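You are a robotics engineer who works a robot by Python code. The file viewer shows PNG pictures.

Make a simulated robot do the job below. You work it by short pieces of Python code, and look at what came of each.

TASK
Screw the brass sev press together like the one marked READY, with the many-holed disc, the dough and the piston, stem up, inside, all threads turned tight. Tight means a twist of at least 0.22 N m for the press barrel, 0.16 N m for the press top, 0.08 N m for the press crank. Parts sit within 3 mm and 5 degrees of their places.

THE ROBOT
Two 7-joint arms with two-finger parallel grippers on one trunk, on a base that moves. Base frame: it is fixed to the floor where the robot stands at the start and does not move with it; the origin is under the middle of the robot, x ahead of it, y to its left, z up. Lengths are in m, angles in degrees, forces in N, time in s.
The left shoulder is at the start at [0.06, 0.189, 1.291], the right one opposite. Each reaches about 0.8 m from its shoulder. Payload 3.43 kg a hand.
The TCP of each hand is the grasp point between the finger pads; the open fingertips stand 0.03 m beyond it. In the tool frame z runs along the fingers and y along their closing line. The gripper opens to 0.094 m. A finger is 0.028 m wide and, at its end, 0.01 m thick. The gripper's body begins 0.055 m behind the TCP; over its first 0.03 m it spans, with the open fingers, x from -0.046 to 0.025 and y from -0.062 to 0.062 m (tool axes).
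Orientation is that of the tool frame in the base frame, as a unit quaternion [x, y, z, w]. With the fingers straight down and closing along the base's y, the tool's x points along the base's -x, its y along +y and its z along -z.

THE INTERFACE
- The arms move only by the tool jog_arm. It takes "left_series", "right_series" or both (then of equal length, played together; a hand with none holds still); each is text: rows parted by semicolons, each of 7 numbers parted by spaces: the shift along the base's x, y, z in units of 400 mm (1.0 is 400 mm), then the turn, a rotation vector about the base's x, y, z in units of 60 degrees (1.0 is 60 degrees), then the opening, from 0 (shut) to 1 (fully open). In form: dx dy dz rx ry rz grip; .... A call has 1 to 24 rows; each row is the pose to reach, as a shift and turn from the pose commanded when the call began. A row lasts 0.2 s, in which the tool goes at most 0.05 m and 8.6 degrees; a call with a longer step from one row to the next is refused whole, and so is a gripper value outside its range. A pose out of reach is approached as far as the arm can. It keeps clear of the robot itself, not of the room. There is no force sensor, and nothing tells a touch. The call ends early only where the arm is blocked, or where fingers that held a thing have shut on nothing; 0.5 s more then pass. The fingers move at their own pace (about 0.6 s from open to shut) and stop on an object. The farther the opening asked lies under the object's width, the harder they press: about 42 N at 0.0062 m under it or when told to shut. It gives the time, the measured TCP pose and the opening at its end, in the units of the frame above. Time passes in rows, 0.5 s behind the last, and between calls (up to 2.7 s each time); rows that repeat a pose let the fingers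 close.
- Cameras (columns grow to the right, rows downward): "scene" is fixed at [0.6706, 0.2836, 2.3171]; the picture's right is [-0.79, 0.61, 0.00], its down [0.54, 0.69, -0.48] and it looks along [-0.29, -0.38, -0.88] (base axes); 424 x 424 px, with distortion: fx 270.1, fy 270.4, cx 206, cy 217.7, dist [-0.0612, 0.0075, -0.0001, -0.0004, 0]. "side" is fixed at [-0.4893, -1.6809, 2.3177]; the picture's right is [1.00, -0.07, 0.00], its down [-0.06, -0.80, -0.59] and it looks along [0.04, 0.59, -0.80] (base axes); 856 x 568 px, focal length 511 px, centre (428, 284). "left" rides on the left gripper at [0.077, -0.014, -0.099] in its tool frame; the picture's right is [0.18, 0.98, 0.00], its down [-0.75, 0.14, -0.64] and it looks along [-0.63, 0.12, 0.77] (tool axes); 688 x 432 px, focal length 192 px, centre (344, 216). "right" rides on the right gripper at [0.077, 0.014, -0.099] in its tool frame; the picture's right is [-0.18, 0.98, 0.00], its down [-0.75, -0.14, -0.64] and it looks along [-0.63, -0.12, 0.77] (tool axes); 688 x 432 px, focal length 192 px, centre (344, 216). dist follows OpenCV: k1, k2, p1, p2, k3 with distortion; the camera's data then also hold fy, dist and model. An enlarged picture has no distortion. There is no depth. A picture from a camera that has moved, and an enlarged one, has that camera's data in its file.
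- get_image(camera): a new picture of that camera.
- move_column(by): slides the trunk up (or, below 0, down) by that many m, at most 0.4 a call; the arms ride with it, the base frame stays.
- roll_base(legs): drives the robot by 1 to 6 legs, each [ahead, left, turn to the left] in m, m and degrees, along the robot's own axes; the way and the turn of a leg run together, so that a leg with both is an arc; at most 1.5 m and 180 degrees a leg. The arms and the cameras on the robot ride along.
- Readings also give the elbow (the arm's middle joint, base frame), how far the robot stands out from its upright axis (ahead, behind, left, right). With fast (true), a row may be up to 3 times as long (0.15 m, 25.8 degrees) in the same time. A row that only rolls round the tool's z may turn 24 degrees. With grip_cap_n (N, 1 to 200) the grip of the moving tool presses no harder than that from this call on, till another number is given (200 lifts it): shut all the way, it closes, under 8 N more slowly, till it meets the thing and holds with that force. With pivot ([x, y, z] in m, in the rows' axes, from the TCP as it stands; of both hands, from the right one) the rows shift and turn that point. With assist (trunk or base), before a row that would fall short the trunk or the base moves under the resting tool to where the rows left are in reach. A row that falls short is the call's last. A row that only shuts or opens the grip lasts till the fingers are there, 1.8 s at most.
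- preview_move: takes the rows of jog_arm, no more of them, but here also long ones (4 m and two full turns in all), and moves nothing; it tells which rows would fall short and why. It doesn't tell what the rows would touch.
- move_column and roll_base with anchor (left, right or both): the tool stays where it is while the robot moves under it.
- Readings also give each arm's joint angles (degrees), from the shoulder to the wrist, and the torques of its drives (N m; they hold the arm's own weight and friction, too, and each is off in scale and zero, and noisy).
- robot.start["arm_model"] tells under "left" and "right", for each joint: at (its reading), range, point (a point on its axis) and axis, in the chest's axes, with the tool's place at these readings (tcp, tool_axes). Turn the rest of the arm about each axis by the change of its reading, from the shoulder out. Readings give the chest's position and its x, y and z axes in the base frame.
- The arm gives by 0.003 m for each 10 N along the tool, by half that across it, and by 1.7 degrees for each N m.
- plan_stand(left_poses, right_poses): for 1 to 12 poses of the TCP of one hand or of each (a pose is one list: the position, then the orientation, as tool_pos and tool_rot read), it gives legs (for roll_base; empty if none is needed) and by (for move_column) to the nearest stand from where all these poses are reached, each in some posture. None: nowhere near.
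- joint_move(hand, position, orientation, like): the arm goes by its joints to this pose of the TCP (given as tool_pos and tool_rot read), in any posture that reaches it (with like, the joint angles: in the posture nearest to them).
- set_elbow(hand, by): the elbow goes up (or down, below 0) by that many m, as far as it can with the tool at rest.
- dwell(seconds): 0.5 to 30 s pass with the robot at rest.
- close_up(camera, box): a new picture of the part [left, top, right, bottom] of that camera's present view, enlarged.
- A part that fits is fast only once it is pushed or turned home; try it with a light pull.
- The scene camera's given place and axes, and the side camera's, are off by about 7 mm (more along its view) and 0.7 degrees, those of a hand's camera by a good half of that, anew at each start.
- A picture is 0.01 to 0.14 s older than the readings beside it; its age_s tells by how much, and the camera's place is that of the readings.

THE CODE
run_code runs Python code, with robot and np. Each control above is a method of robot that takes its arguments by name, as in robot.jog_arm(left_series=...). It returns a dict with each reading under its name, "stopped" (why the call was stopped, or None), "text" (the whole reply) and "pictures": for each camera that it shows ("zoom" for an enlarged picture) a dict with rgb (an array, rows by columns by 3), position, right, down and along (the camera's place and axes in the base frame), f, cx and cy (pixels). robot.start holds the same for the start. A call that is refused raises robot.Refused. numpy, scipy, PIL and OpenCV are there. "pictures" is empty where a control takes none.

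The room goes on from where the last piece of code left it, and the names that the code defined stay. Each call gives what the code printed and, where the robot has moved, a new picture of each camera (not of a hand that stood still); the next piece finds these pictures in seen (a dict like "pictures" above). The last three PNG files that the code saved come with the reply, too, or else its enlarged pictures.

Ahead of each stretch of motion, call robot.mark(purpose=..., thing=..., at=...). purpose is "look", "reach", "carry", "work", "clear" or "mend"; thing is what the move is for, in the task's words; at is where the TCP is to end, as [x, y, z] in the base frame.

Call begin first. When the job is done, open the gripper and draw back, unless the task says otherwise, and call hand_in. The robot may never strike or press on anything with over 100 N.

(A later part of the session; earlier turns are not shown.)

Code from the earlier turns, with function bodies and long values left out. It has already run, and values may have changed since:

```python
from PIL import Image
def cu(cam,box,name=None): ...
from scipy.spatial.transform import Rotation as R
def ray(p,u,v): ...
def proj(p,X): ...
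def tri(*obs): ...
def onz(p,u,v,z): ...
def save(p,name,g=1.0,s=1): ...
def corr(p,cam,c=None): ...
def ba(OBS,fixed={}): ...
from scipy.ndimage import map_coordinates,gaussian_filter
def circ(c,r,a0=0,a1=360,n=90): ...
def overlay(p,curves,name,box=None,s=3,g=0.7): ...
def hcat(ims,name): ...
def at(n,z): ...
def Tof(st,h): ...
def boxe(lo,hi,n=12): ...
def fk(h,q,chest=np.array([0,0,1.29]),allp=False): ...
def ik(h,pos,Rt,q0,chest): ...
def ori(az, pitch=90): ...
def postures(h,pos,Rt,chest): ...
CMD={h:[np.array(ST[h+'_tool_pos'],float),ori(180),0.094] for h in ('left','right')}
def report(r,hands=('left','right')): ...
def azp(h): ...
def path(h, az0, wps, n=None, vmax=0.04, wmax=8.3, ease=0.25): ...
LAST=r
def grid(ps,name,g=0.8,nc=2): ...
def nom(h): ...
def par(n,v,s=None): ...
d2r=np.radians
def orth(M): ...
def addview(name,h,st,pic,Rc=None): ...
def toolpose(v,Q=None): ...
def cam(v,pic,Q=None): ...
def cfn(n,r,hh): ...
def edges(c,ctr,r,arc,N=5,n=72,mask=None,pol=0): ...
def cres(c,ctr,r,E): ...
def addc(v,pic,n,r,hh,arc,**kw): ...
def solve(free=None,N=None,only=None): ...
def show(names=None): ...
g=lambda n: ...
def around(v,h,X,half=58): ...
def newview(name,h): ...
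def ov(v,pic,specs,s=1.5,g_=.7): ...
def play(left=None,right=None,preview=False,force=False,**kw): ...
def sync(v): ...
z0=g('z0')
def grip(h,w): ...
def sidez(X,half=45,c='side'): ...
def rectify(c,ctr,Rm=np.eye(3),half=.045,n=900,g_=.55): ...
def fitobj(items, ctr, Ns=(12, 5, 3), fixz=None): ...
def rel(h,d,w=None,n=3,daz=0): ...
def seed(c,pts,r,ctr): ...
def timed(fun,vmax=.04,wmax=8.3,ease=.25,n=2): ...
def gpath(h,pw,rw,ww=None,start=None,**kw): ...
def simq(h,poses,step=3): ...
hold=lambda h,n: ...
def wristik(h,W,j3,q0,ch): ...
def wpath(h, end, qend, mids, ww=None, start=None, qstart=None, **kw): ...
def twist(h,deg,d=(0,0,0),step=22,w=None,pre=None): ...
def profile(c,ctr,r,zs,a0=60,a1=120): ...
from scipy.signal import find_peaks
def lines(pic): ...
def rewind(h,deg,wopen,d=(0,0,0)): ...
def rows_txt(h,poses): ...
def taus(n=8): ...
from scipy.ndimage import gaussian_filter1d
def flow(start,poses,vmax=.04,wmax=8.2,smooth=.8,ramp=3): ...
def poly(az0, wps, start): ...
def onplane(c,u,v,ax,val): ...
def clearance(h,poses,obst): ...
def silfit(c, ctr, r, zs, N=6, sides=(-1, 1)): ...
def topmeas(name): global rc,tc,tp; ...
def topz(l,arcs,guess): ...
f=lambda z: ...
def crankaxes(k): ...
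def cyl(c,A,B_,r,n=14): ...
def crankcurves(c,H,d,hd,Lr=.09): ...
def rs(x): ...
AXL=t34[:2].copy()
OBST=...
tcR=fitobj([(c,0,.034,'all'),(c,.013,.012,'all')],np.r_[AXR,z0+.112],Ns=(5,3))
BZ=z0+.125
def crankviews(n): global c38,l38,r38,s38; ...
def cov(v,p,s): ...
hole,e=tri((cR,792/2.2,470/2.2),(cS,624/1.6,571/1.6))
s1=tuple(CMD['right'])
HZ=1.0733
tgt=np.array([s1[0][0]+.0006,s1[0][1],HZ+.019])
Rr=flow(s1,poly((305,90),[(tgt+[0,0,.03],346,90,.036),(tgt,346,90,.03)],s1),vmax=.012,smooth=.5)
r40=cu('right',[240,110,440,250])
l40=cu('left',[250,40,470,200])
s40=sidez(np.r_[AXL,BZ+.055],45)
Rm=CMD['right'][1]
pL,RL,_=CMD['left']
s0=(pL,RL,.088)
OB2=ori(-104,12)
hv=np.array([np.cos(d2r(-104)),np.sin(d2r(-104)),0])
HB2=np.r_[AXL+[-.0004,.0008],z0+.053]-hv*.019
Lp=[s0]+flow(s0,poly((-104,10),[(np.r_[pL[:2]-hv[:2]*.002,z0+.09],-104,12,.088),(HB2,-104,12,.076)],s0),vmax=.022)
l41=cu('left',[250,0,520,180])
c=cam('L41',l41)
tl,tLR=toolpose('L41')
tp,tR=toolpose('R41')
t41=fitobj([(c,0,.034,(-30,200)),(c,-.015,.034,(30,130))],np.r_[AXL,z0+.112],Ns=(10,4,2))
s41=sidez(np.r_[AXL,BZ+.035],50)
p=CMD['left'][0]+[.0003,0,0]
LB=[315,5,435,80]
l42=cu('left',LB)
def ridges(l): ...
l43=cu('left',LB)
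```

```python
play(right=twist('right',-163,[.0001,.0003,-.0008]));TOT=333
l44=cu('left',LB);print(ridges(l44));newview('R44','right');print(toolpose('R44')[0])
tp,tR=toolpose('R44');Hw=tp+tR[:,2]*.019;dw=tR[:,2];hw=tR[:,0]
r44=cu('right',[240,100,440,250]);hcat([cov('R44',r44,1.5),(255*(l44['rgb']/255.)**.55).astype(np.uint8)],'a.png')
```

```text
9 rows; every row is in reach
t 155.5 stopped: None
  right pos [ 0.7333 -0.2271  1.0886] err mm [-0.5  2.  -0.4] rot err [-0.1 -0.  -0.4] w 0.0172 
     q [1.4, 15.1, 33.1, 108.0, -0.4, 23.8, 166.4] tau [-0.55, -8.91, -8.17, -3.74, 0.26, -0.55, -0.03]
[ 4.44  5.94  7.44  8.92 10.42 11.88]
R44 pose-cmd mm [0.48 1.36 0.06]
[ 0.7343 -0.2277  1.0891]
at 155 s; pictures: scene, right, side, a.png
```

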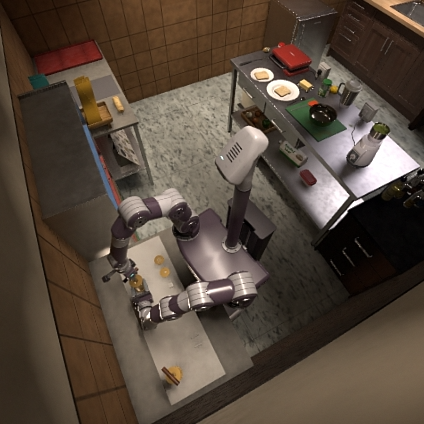

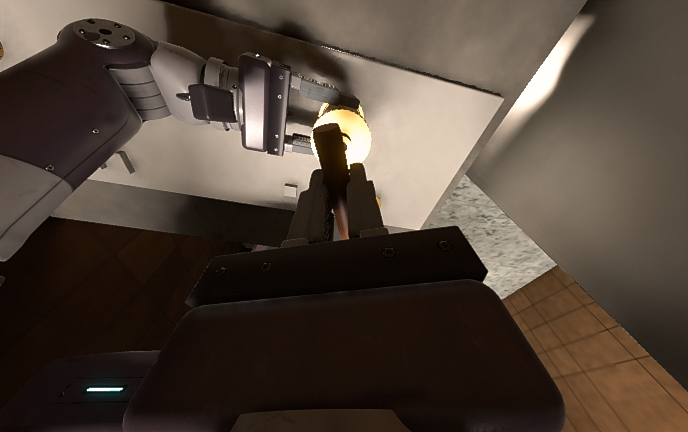

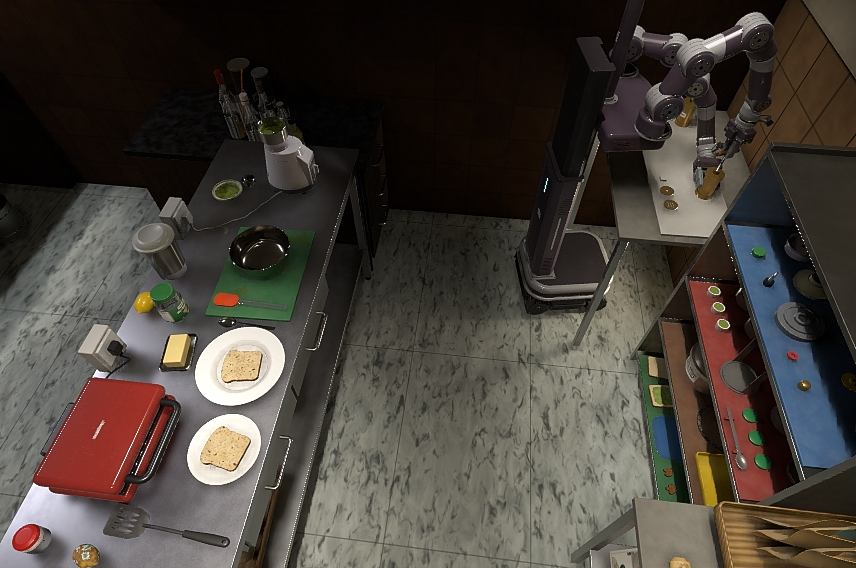

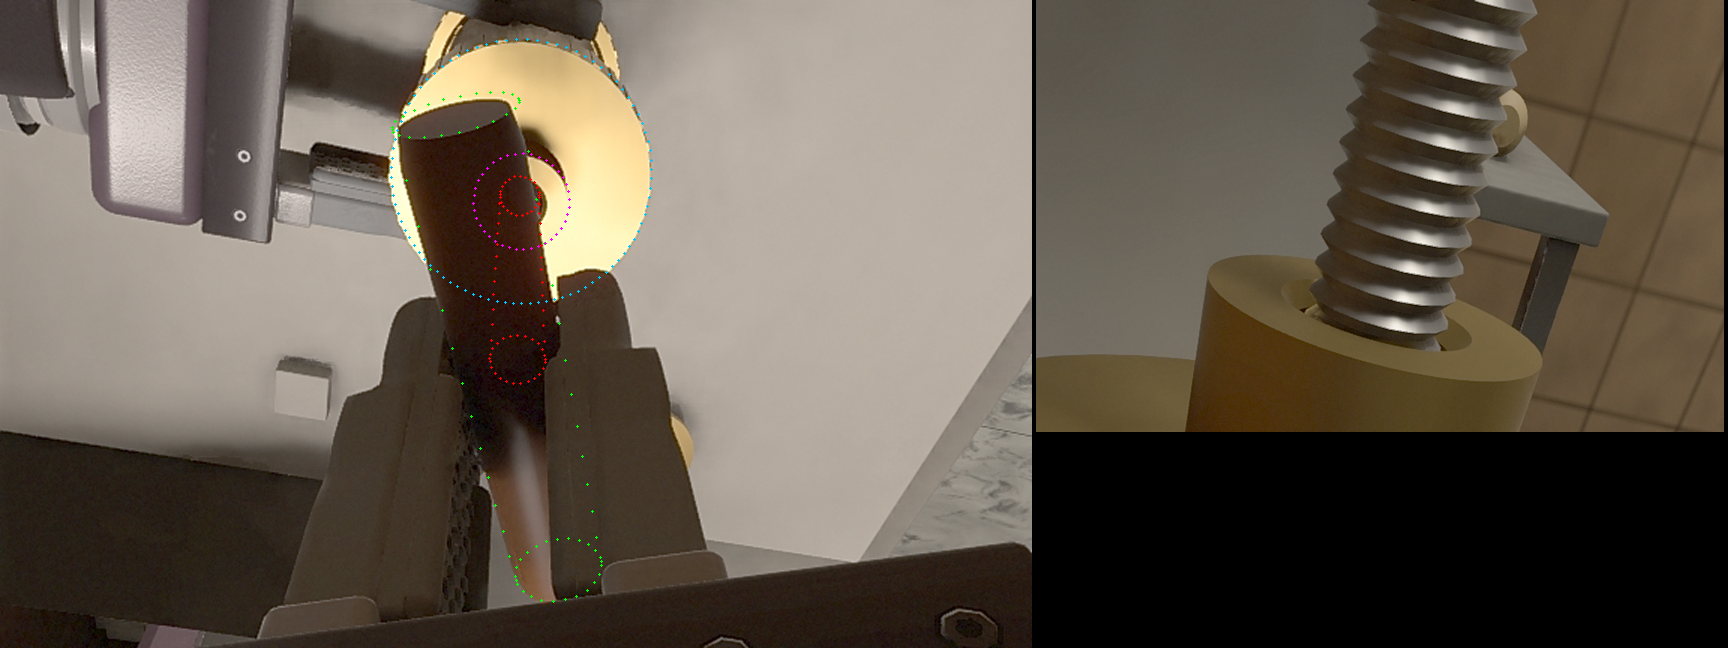

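```python
def crank_back(deg,w=.048):
    p,Rm,_=CMD['right'];rz=lambda a:R.from_euler('z',a,degrees=True).as_matrix()@Rm
    seq=[(p,Rm,w),(p+[0,0,.012],Rm,w),(p+[0,0,.029],rz(8),w)]
    n=int(np.ceil((deg-10)/22.5))
    seq+=[(p+[0,0,.029],rz(8+(deg-10)*(i+1)/n),w) for i in range(n)]
    seq+=[(p+[0,0,.022],rz(deg),w),(p+[0,0,.008],rz(deg),w),(p,rz(deg),w)]
    return seq
play(right=crank_back(331))
newview('R45','right');tp,tR=toolpose('R45');print(tp,ridges(cu('left',LB)))
r45=cu('right',[240,95,440,250]);c=cam('R45',r45);az=azp('right')[0]
t45=fitobj([(c,0,.034,(az-130,az+10))],tcR,Ns=(4,2),fixz=tcR[2]);print((t45-tp)*1000)
Hw=tp+tR[:,2]*.019;dw=tR[:,2];hw=R.from_euler('z',29,degrees=True).apply(tR[:,0])
Image.fromarray(cov('R45',r45,1.8)).save('a.png')
```

```text
21 rows; every row is in reach
t 160.3 stopped: None
  right pos [ 0.7351 -0.2284  1.0877] err mm [ 1.3  0.7 -1.3] rot err [0.1 0.2 0. ] w 0.0483 
     q [1.5, 15.0, 33.7, 107.4, 0.1, 24.0, -165.6] tau [0.43, -10.23, -7.99, -2.72, 0.05, -0.09, 0.01]
R45 pose-cmd mm [ 1.64  0.58 -0.88]
[ 0.7354 -0.2285  1.0881] [ 4.48  5.96  7.48  8.96 10.42 11.92]
   fit [ 733.88 -229.17  972.56] [(47, 0.3)]
[  -1.568    -0.6453 -115.559 ]
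at 160 s; pictures: scene, right, side, a.png
```

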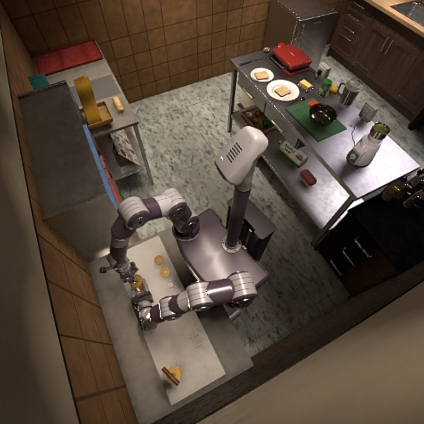

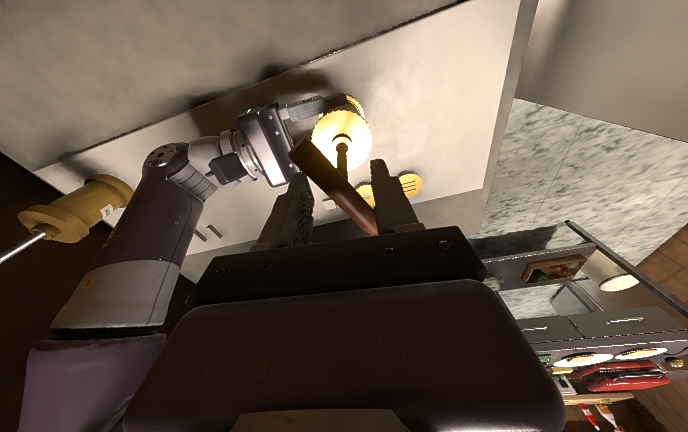

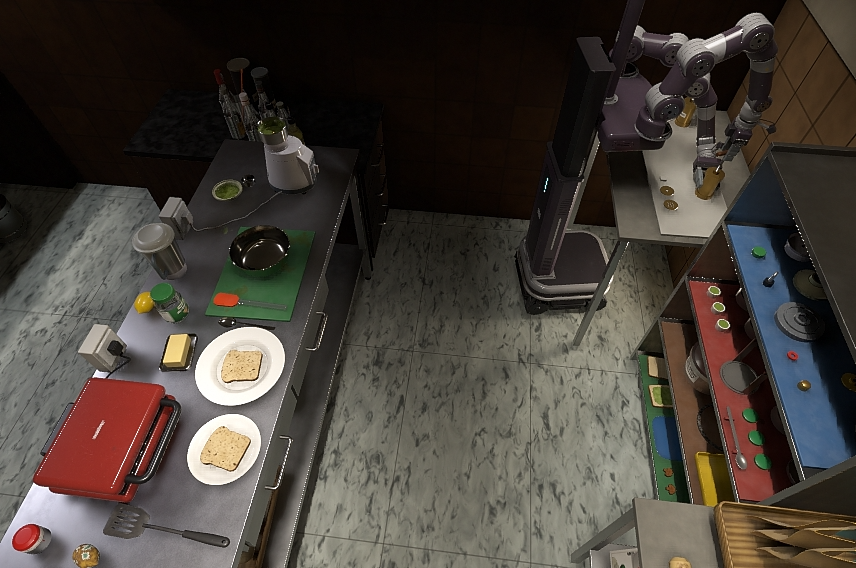

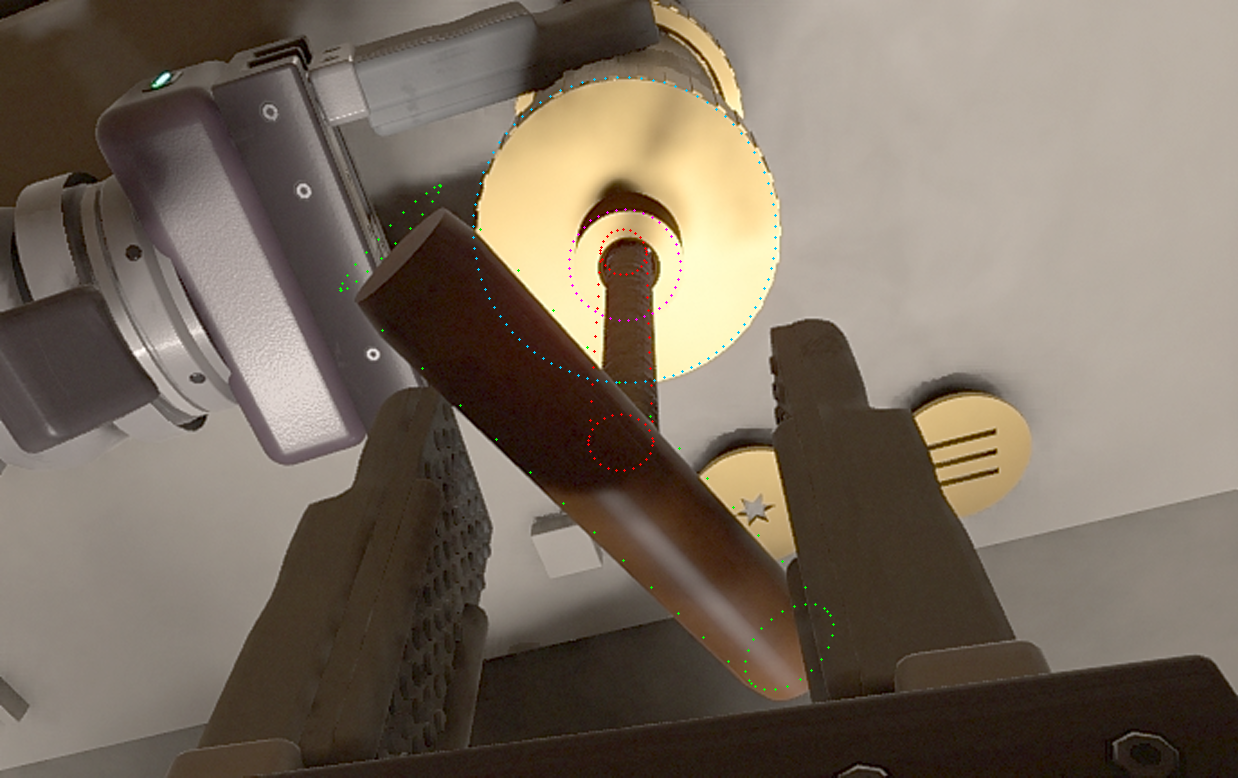

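```python
def crank_turn(deg,d):
    p,Rm,_=CMD['right'];d=np.array(d,float)
    return [(p+d,Rm,.044),(p+d,Rm,0.0)]+[(q+d,m,0.0) for q,m,_ in twist('right',-deg,[0,0,-.003*(deg+20)/360])]
play(right=crank_turn(331,[-.0009,-.0005,.0008]));TOT+=360
print(TOT,ridges(cu('left',LB)));newview('R46','right');tp,tR=toolpose('R46');print(tp,LAST['left_joint torques'])
Hw=np.r_[hole[:2],1.063];dw=np.array([0,0,-1.]);hw=tR[:,0]
Image.fromarray(cov('side',sidez(np.r_[AXL,BZ+.045],45),1.4)).save('c.png')
```

```text
19 rows; every row is in reach
t 166.5 stopped: None
  right pos [ 0.7343 -0.2291  1.0873] err mm [1.4 0.5 0.4] rot err [ 0.1 -0.2 -0.1] w 0.0171 
     q [1.8, 14.8, 34.1, 107.6, 0.3, 23.2, 164.9] tau [1.26, -11.29, -8.59, -2.97, -0.21, -0.01, -0.03]
693 [ 4.5   6.02  7.5   8.98 10.44 11.92]
R46 pose-cmd mm [1.45 0.63 0.09]
[ 0.7344 -0.229   1.087 ] [0.1, -14.47, -5.92, -2.42, 0.4, -0.98, 0.0]
at 166 s; pictures: scene, right, side, c.png
```

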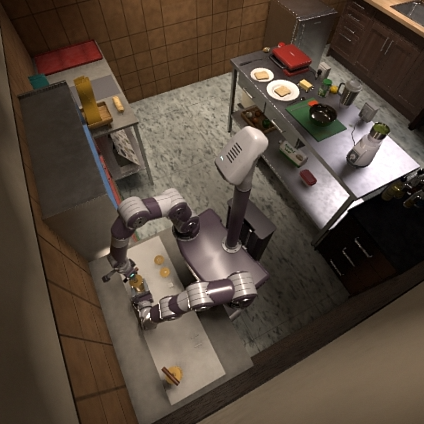

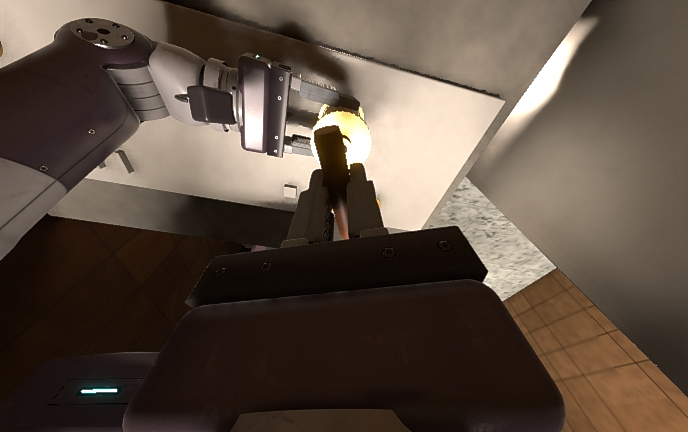

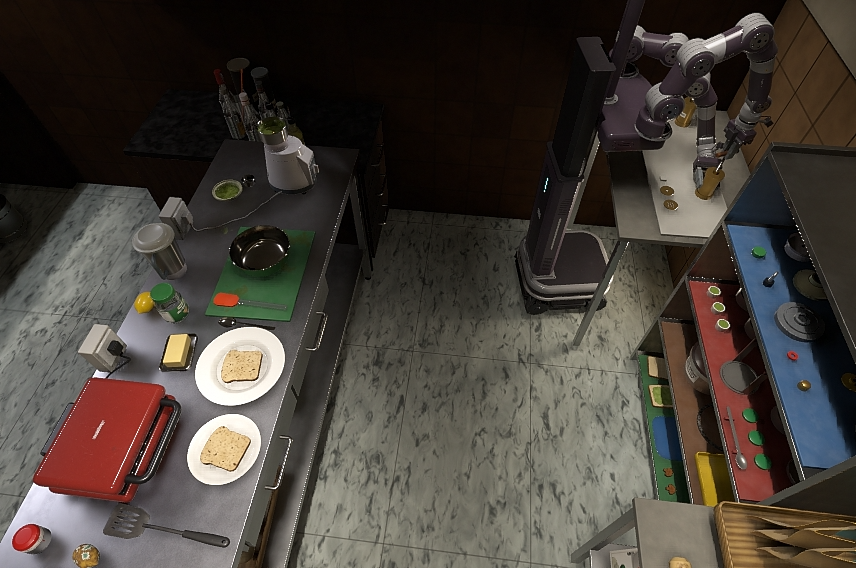

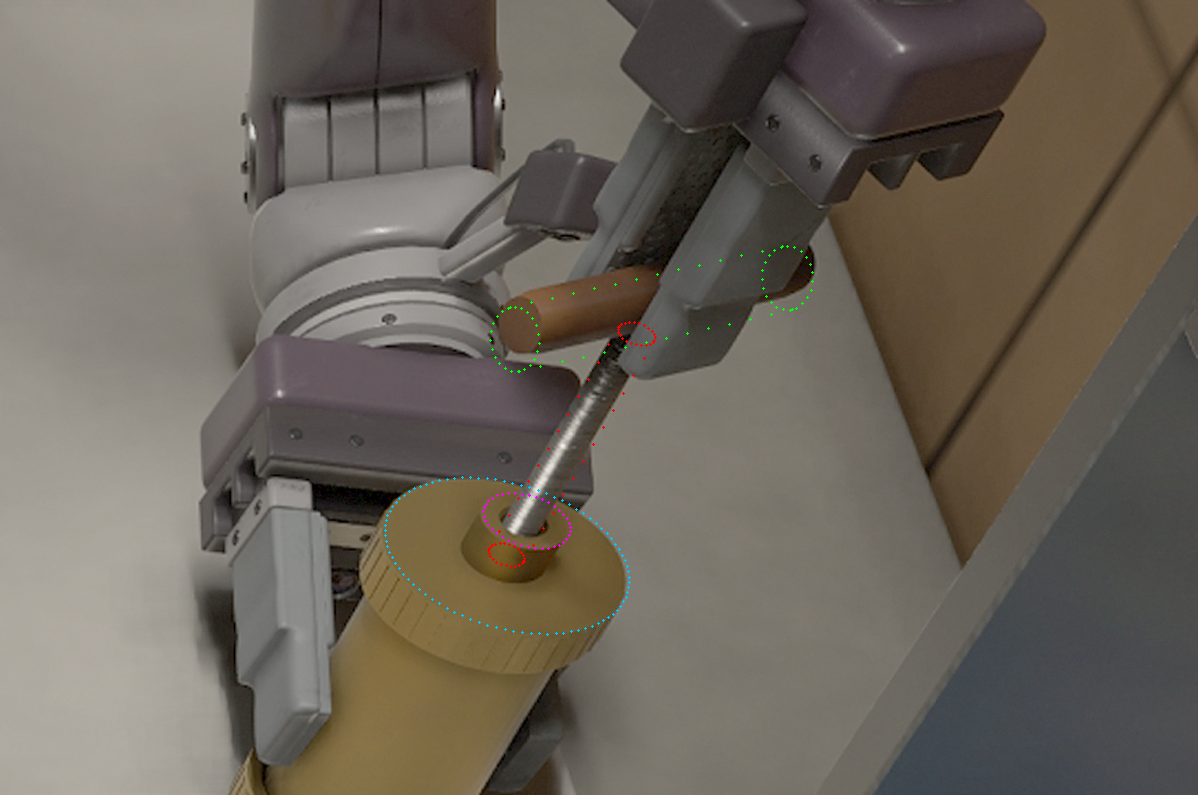

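```python
play(right=crank_back(331),quiet=True)
play(right=crank_turn(331,[-.0002,-.0001,0]));TOT+=360
print(TOT,ridges(cu('left',LB)));newview('R47','right');tp,tR=toolpose('R47');print(tp,LAST['left_joint torques'])
Hw=np.r_[hole[:2],1.063];dw=np.array([0,0,-1.]);hw=tR[:,0]
Image.fromarray(cov('side',sidez(np.r_[AXL,BZ+.045],45),1.4)).save('c.png')
```

```text
21 rows; every row is in reach
19 rows; every row is in reach
t 177.9 stopped: None
  right pos [ 0.7329 -0.2281  1.0826] err mm [ 0.2  1.6 -1.3] rot err [ 0.1  0.  -0.3] w 0.0171 
     q [1.7, 15.3, 34.7, 107.3, -0.1, 22.6, 165.7] tau [0.79, -8.9, -7.64, -3.13, 0.01, -0.09, 0.06]
1053 [ 4.54  6.04  7.54  9.02 10.5  11.96]
R47 pose-cmd mm [ 0.46  1.41 -0.36]
[ 0.7332 -0.2283  1.0836] [-0.64, -14.46, -6.37, -2.73, -0.05, -1.27, 0.04]
at 178 s; pictures: scene, right, side, c.png
```

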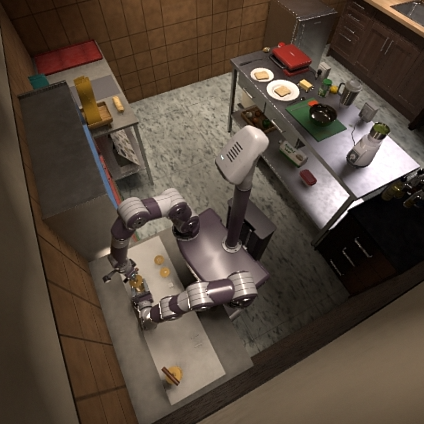

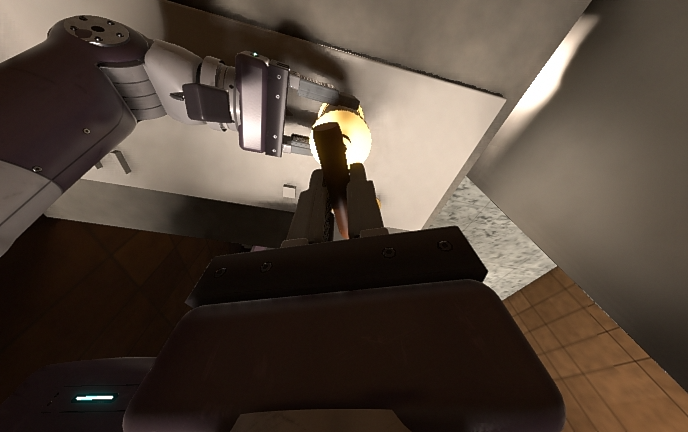

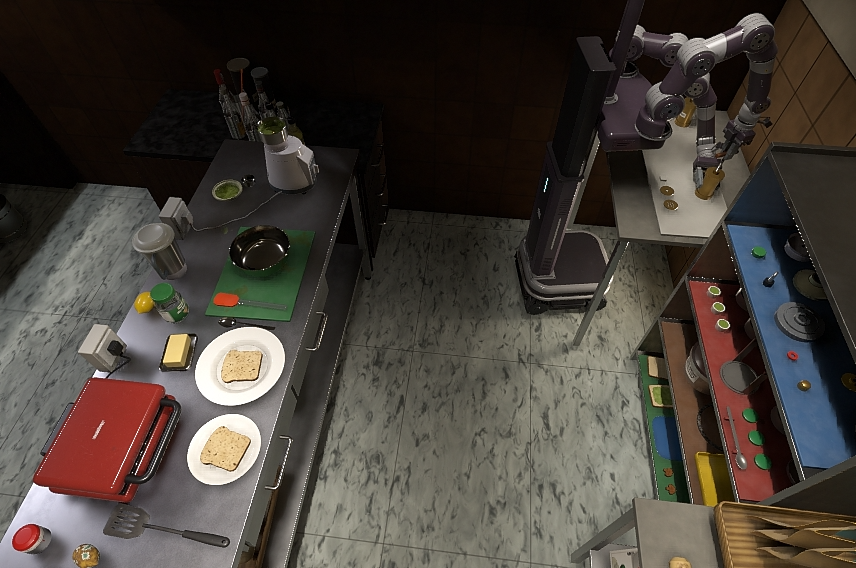

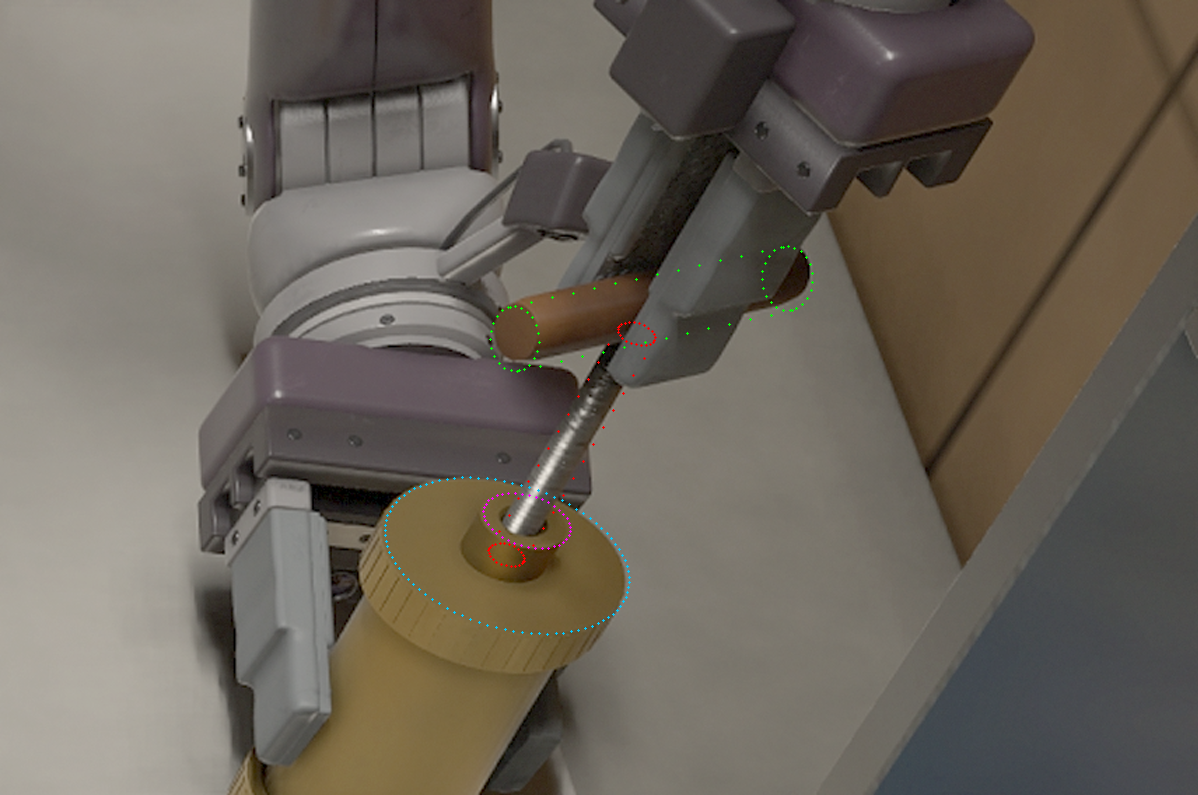

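```python
LK=[270,45,450,175];k0=cu('left',LK)
play(left=hold('left',1),right=crank_back(331),grip_cap_n=10,quiet=True)
p,Rm,_=CMD['right'];p=p+[0,-.0002,0]
play(right=[(p,Rm,.044),(p,Rm,0.0)]+[(p,R.from_euler('z',-a,degrees=True).as_matrix()@Rm,0.0) for a in (4,8)]);TOT+=37
print(TOT,ridges(cu('left',LB)),LAST['left_joint torques'],LAST['left_width'])
k1=cu('left',LK);grid([k0,k1],'a.png',.5)
```

```text
21 rows; every row is in reach
4 rows; every row is in reach
t 186.7 stopped: None
  right pos [ 0.7344 -0.2293  1.0854] err mm [1.7 0.6 1.5] rot err [0.1 0.1 0.1] w 0.0173 
     q [1.8, 15.2, 34.8, 106.8, 0.4, 23.2, -158.3] tau [0.58, -10.09, -8.73, -3.13, 0.01, 0.02, 0.06]
1090 [ 4.1   5.56  7.14  8.6  10.12 11.6 ] [-0.14, -14.56, -6.73, -2.86, 0.52, -0.93, 0.18] 0.0556
at 187 s; pictures: scene, right, side, a.png
```

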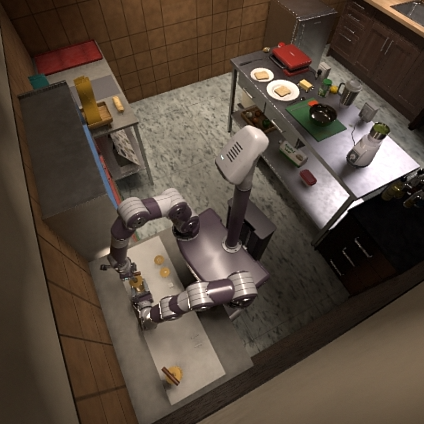

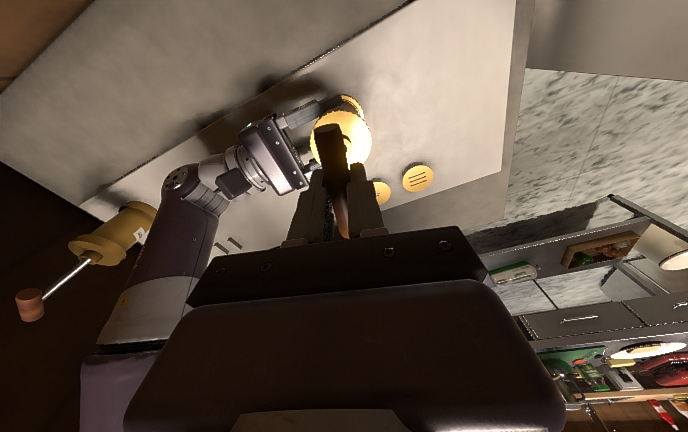

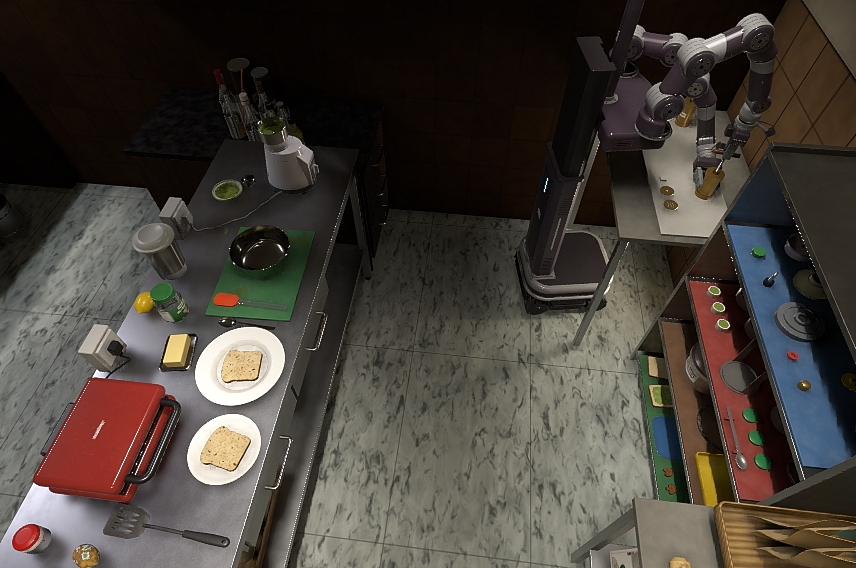

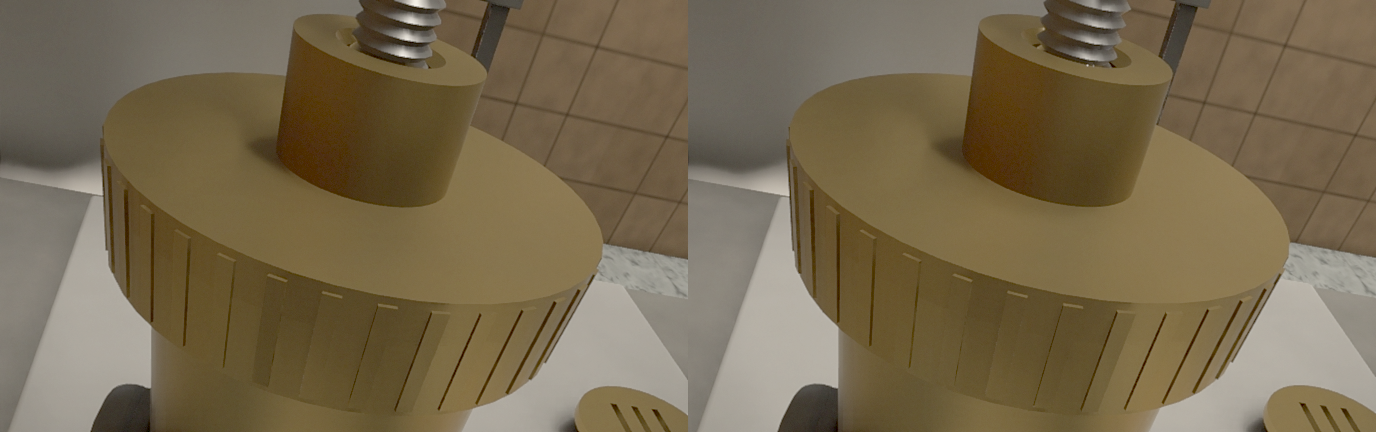

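```python
def knurl(l):
    c=cam('L42',l);t=fitobj([(c,0,.034,(-30,200)),(c,-.015,.034,(30,130))],t41,Ns=(6,2));a=np.arange(40,130,.1)
    im=c['rgb'].astype(float).sum(2);pr=0
    for z in np.linspace(-.011,-.004,8):
        uv=proj(c,t+np.c_[.0344*np.cos(d2r(a)),.0344*np.sin(d2r(a)),0*a+z])-.5;pr=pr+map_coordinates(im,[uv[:,1],uv[:,0]],order=1)/8
    pr=gaussian_filter1d(pr,12)-gaussian_filter1d(pr,1);k,_=find_peaks(pr,distance=90,height=5)
    return np.degrees(np.angle((pr[k]*np.exp(1j*d2r(a[k]*30))).sum()))/30
kn0=knurl(k1);print('knurl',knurl(k0),kn0)
for step in (86,32,58):
    play(right=twist('right',-step,[0,0,-.003*step/360],step=16));TOT+=step
    k2=cu('left',LK);kn=knurl(k2);print(TOT,ridges(cu('left',LB)),'knurl',kn,LAST['left_joint torques'])
    if LAST['right_joint torques'][6]>.16 or abs((kn-kn0+6)%12-6)>1 or LAST['right_width']>.018: break
grid([k1,k2],'a.png',.5)
```

```text
fit [ 734.45 -230.2   972.8 ] [(77, 0.48), (30, 0.26)]
   fit [ 734.09 -230.24  972.73] [(77, 0.5), (29, 0.27)]
knurl 0.692757792131572 0.41085779481936463
7 rows; every row is in reach
t 188.4 stopped: None
  right pos [ 0.734  -0.2283  1.0841] err mm [1.3 1.6 0.9] rot err [ 0.  -0.3 -0.1] w 0.0173 
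     q [1.7, 15.2, 35.1, 106.9, 0.0, 22.6, -71.6] tau [0.34, -8.05, -6.91, -2.66, 0.08, -0.1, 0.05]
   fit [ 734.45 -230.22  972.79] [(77, 0.49), (29, 0.25)]
1176 [ 4.92  6.38  7.88  9.38 10.86 12.36] knurl 0.7648574531743983 [-0.33, -15.59, -6.38, -2.12, 0.54, -1.0, 0.1]
2 rows; every row is in reach
t 189.2 stopped: None
  right pos [ 0.7345 -0.2286  1.0838] err mm [1.8 1.3 0.8] rot err [ 0.  -0.  -0.4] w 0.0173 
     q [1.7, 15.4, 35.0, 106.7, -0.2, 22.9, -39.3] tau [0.74, -8.45, -7.43, -3.16, -0.02, -0.36, 0.02]
   fit [ 734.48 -230.18  972.81] [(77, 0.47), (29, 0.22)]
1208 [ 4.68  6.18  7.68  9.16 10.62 12.1 ] knurl 0.622121861548512 [-0.58, -14.33, -6.04, -2.13, 0.33, -1.3, 0.08]
5 rows; every row is in reach
t 190.5 stopped: None
  right pos [ 0.7339 -0.23    1.0832] err mm [ 1.2 -0.1  0.7] rot err [ 0.2  0.1 -0.1] w 0.0173 
     q [2.0, 15.4, 35.1, 106.7, 0.7, 22.8, 17.6] tau [1.37, -9.1, -6.38, -2.15, -0.15, -0.08, 0.09]
   fit [ 734.48 -230.21  972.83] [(77, 0.46), (29, 0.27)]
1266 [ 4.16  5.66  7.16  8.66 10.16 11.6 ] knurl 0.4968260707946478 [0.09, -14.88, -5.61, -2.22, 0.33, -0.97, 0.12]
at 190 s; pictures: scene, right, side, a.png
```

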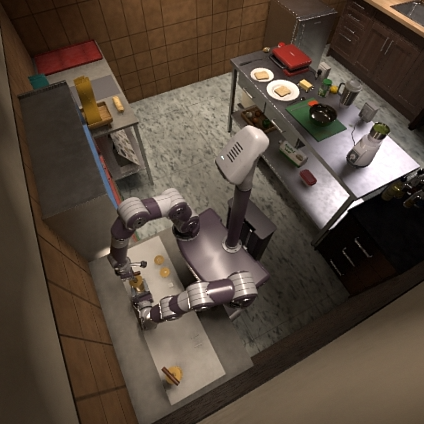

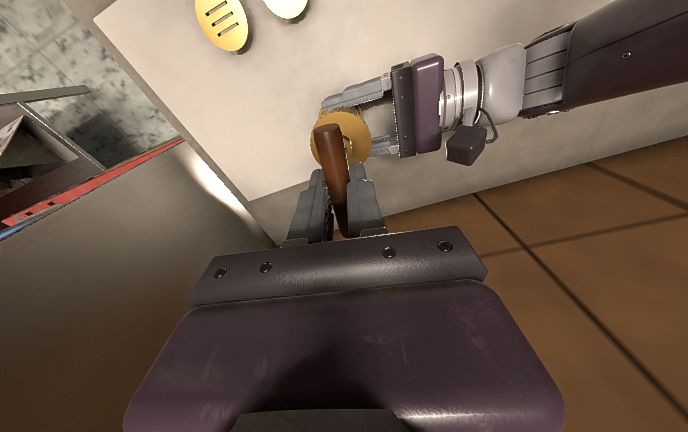

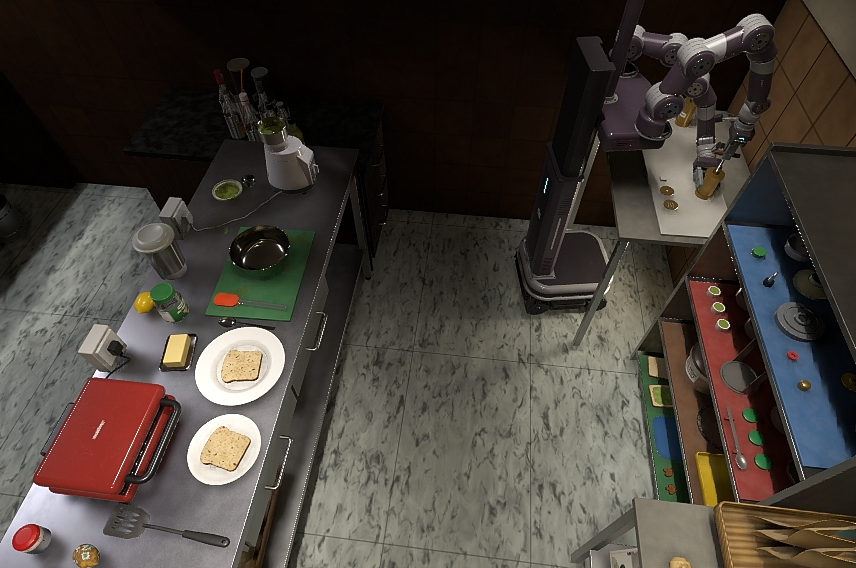

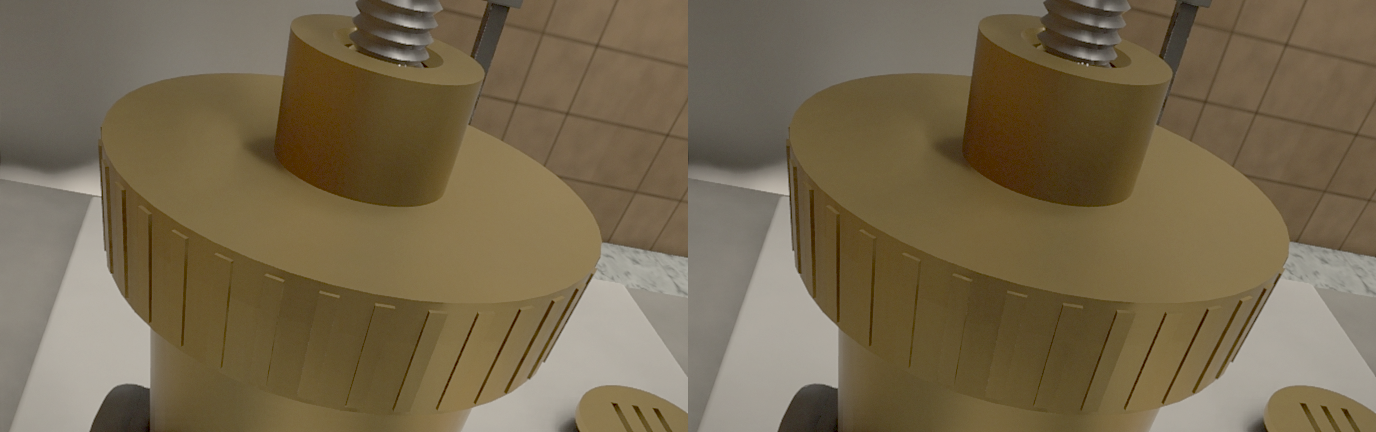

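```python
ra=cu('right',[270,110,410,245])
play(right=twist('right',-10,step=6));TOT+=10
k3=cu('left',LK);kn=knurl(k3);print(TOT,ridges(cu('left',LB)),'knurl',kn,LAST['left_joint torques'])
rb=cu('right',[270,110,410,245]);grid([k2,k3,ra,rb],'a.png',.5)
```

```text
2 rows; every row is in reach
t 191.2 stopped: None
  right pos [ 0.7343 -0.2297  1.0831] err mm [1.6 0.2 0.6] rot err [ 0.1  0.2 -0. ] w 0.0173 
     q [1.8, 15.6, 34.9, 106.5, 0.2, 23.2, 28.1] tau [0.35, -9.27, -7.85, -2.98, -0.17, -0.07, 0.07]
   fit [ 734.45 -230.32  972.86] [(77, 0.59), (31, 0.28)]
1276 [ 4.2   5.7   7.2   8.66 10.16 11.62] knurl 0.3520042197026441 [-0.03, -14.67, -6.27, -2.23, 0.32, -0.96, 0.12]
at 191 s; pictures: scene, right, side, a.png
```

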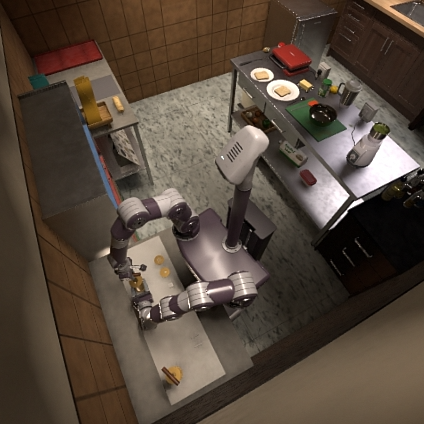

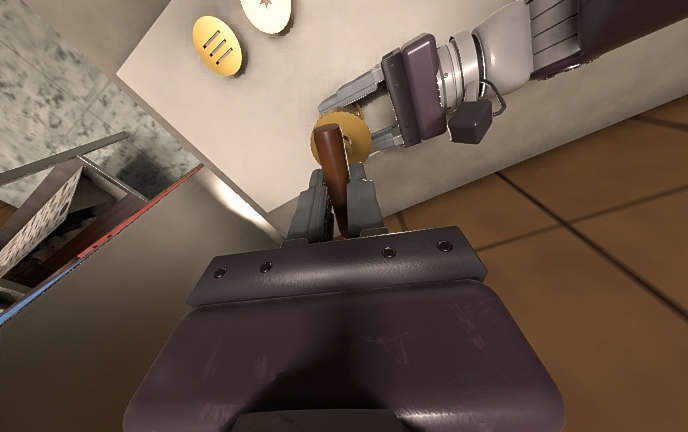

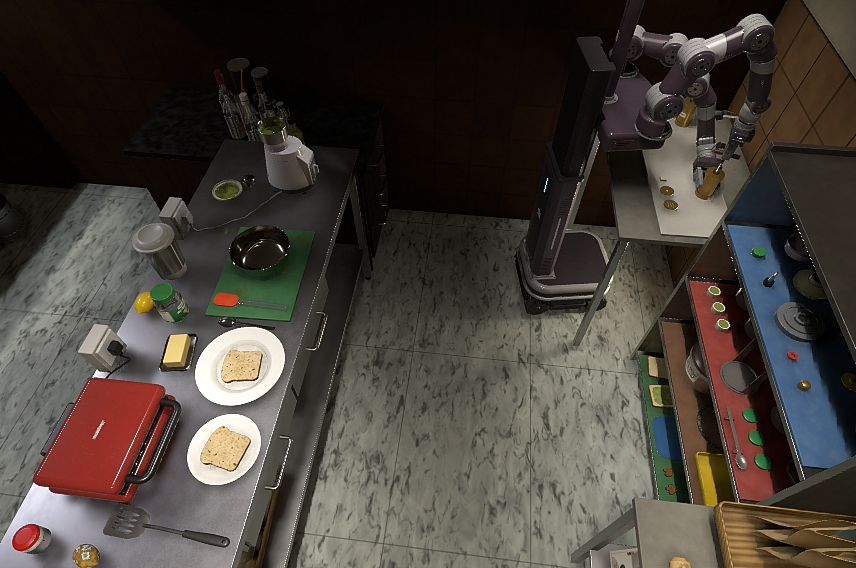

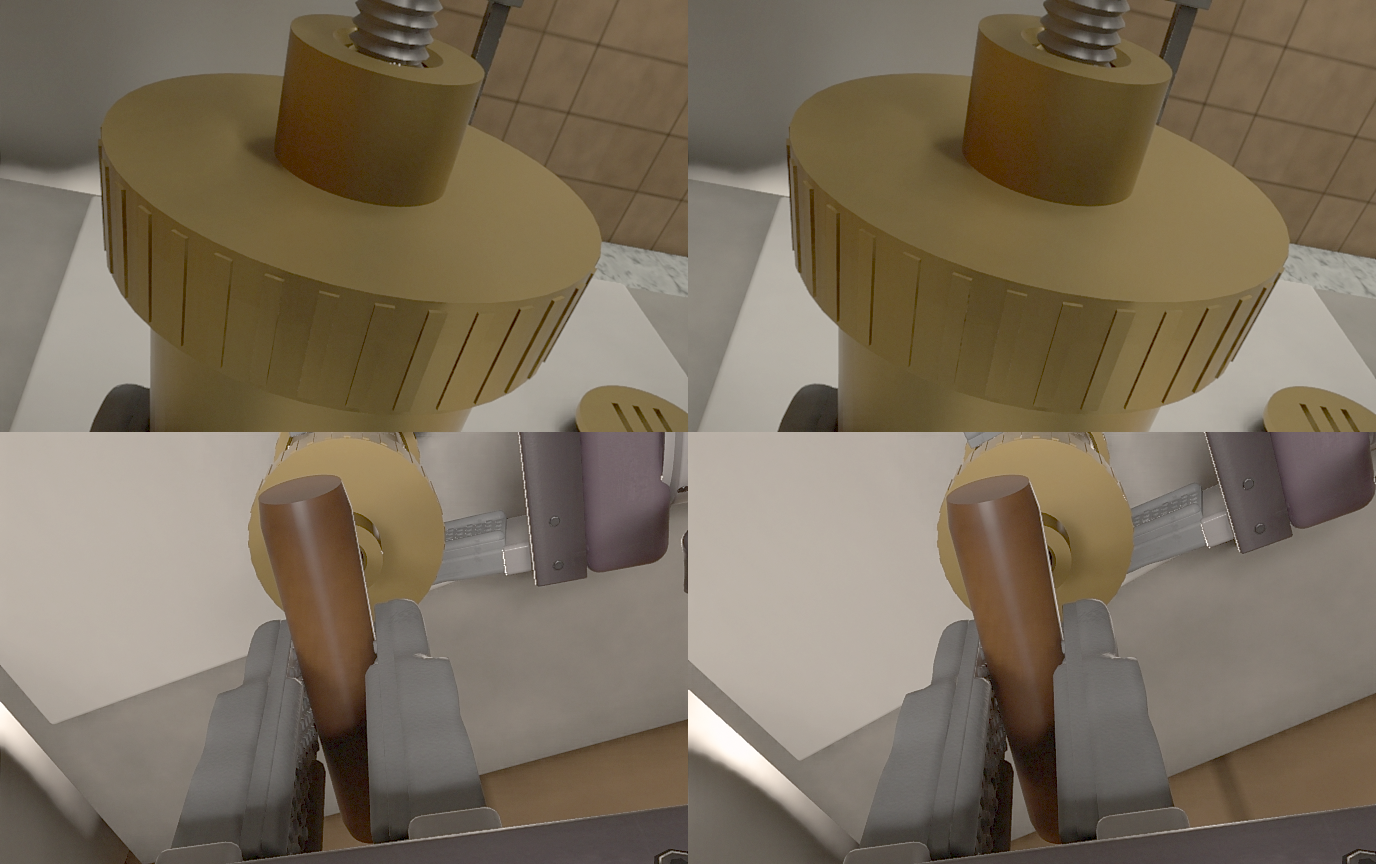

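```python
for step in (20,25,30,30,30):
    play(right=twist('right',-step,[0,0,-.002*step/360],step=13));TOT+=step
    k3=cu('left',LK);kn=knurl(k3);print(TOT,ridges(cu('left',LB)),'knurl',kn,LAST['left_joint torques'])
    if LAST['right_joint torques'][6]>.15 or abs((kn-kn0+6)%12-6)>1 or LAST['right_width']>.018: break
rc_=cu('right',[270,110,410,245]);grid([k2,k3,rb,rc_],'a.png',.5)
```

```text
2 rows; every row is in reach
t 191.9 stopped: None
  right pos [ 0.7345 -0.2284  1.083 ] err mm [1.8 1.5 0.6] rot err [-0.   0.3 -0.1] w 0.0173 
     q [1.6, 15.6, 35.0, 106.6, -0.1, 23.0, 48.6] tau [0.68, -9.33, -7.66, -2.98, 0.0, -0.15, 0.05]
   fit [ 734.48 -230.27  972.86] [(77, 0.51), (29, 0.25)]
1296 [ 4.02  5.5   6.98  8.48  9.98 11.42] knurl 0.8595350507803186 [-0.12, -15.42, -5.96, -2.62, 0.27, -1.0, 0.2]
2 rows; every row is in reach
t 192.6 stopped: None
  right pos [ 0.7339 -0.2295  1.0817] err mm [ 1.2  0.4 -0.5] rot err [ 0.2  0.3 -0. ] w 0.0173 
     q [2.0, 15.6, 35.0, 106.6, 0.6, 23.0, 72.5] tau [1.2, -9.42, -7.03, -2.1, -0.12, 0.02, 0.05]
   fit [ 734.45 -230.31  972.87] [(77, 0.52), (28, 0.21)]
1321 [ 3.78  5.3   6.78  8.26  9.74 11.24] knurl 0.6264860411909547 [0.07, -14.15, -5.73, -2.1, 0.4, -0.89, 0.11]
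4 rows; every row is in reach
t 193.8 stopped: None
  right pos [ 0.7328 -0.2296  1.0818] err mm [ 0.1  0.3 -0.3] rot err [ 0.2 -0.  -0.3] w 0.0173 
     q [1.8, 15.2, 35.2, 107.0, 0.3, 22.4, 103.3] tau [0.13, -10.13, -6.95, -1.39, -0.21, 0.6, 0.06]
   fit [ 734.39 -230.33  972.8 ] [(77, 0.6), (28, 0.33)]
1351 [ 5.04  6.52  8.    9.5  10.98 12.46] knurl 0.5233150902134666 [0.82, -14.98, -6.38, -3.04, 0.64, -0.67, 0.22]
4 rows; every row is in reach
t 195.0 stopped: None
  right pos [ 0.7342 -0.2284  1.0816] err mm [ 1.5  1.5 -0.3] rot err [ 0.3 -0.   0.2] w 0.0173 
     q [1.7, 15.6, 35.0, 106.7, 0.4, 22.7, 132.7] tau [0.54, -9.82, -8.32, -3.33, 0.09, 0.01, 0.08]
   fit [ 734.44 -230.27  972.84] [(77, 0.48), (32, 0.29)]
1381 [ 4.62  6.1   7.72  9.24 10.68 12.18] knurl 0.3863238242039519 [-0.1, -14.99, -6.34, -2.94, 0.57, -1.01, 0.17]
4 rows; every row is in reach
t 196.2 stopped: None
  right pos [ 0.7348 -0.2302  1.0822] err mm [ 2.1 -0.3  0.5] rot err [ 0.1  0.  -0.1] w 0.0173 
     q [2.0, 15.6, 35.0, 106.7, 0.5, 22.6, 162.6] tau [0.96, -10.59, -7.67, -2.3, -0.05, -0.01, 0.04]
   fit [ 734.45 -230.31  972.84] [(77, 0.52), (30, 0.32)]
1411 [ 4.56  6.04  7.56  9.04 10.5  12.02] knurl 0.4961240219092351 [-0.2, -14.39, -5.9, -2.42, 0.46, -0.85, 0.11]
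at 196 s; pictures: scene, right, side, a.png
```

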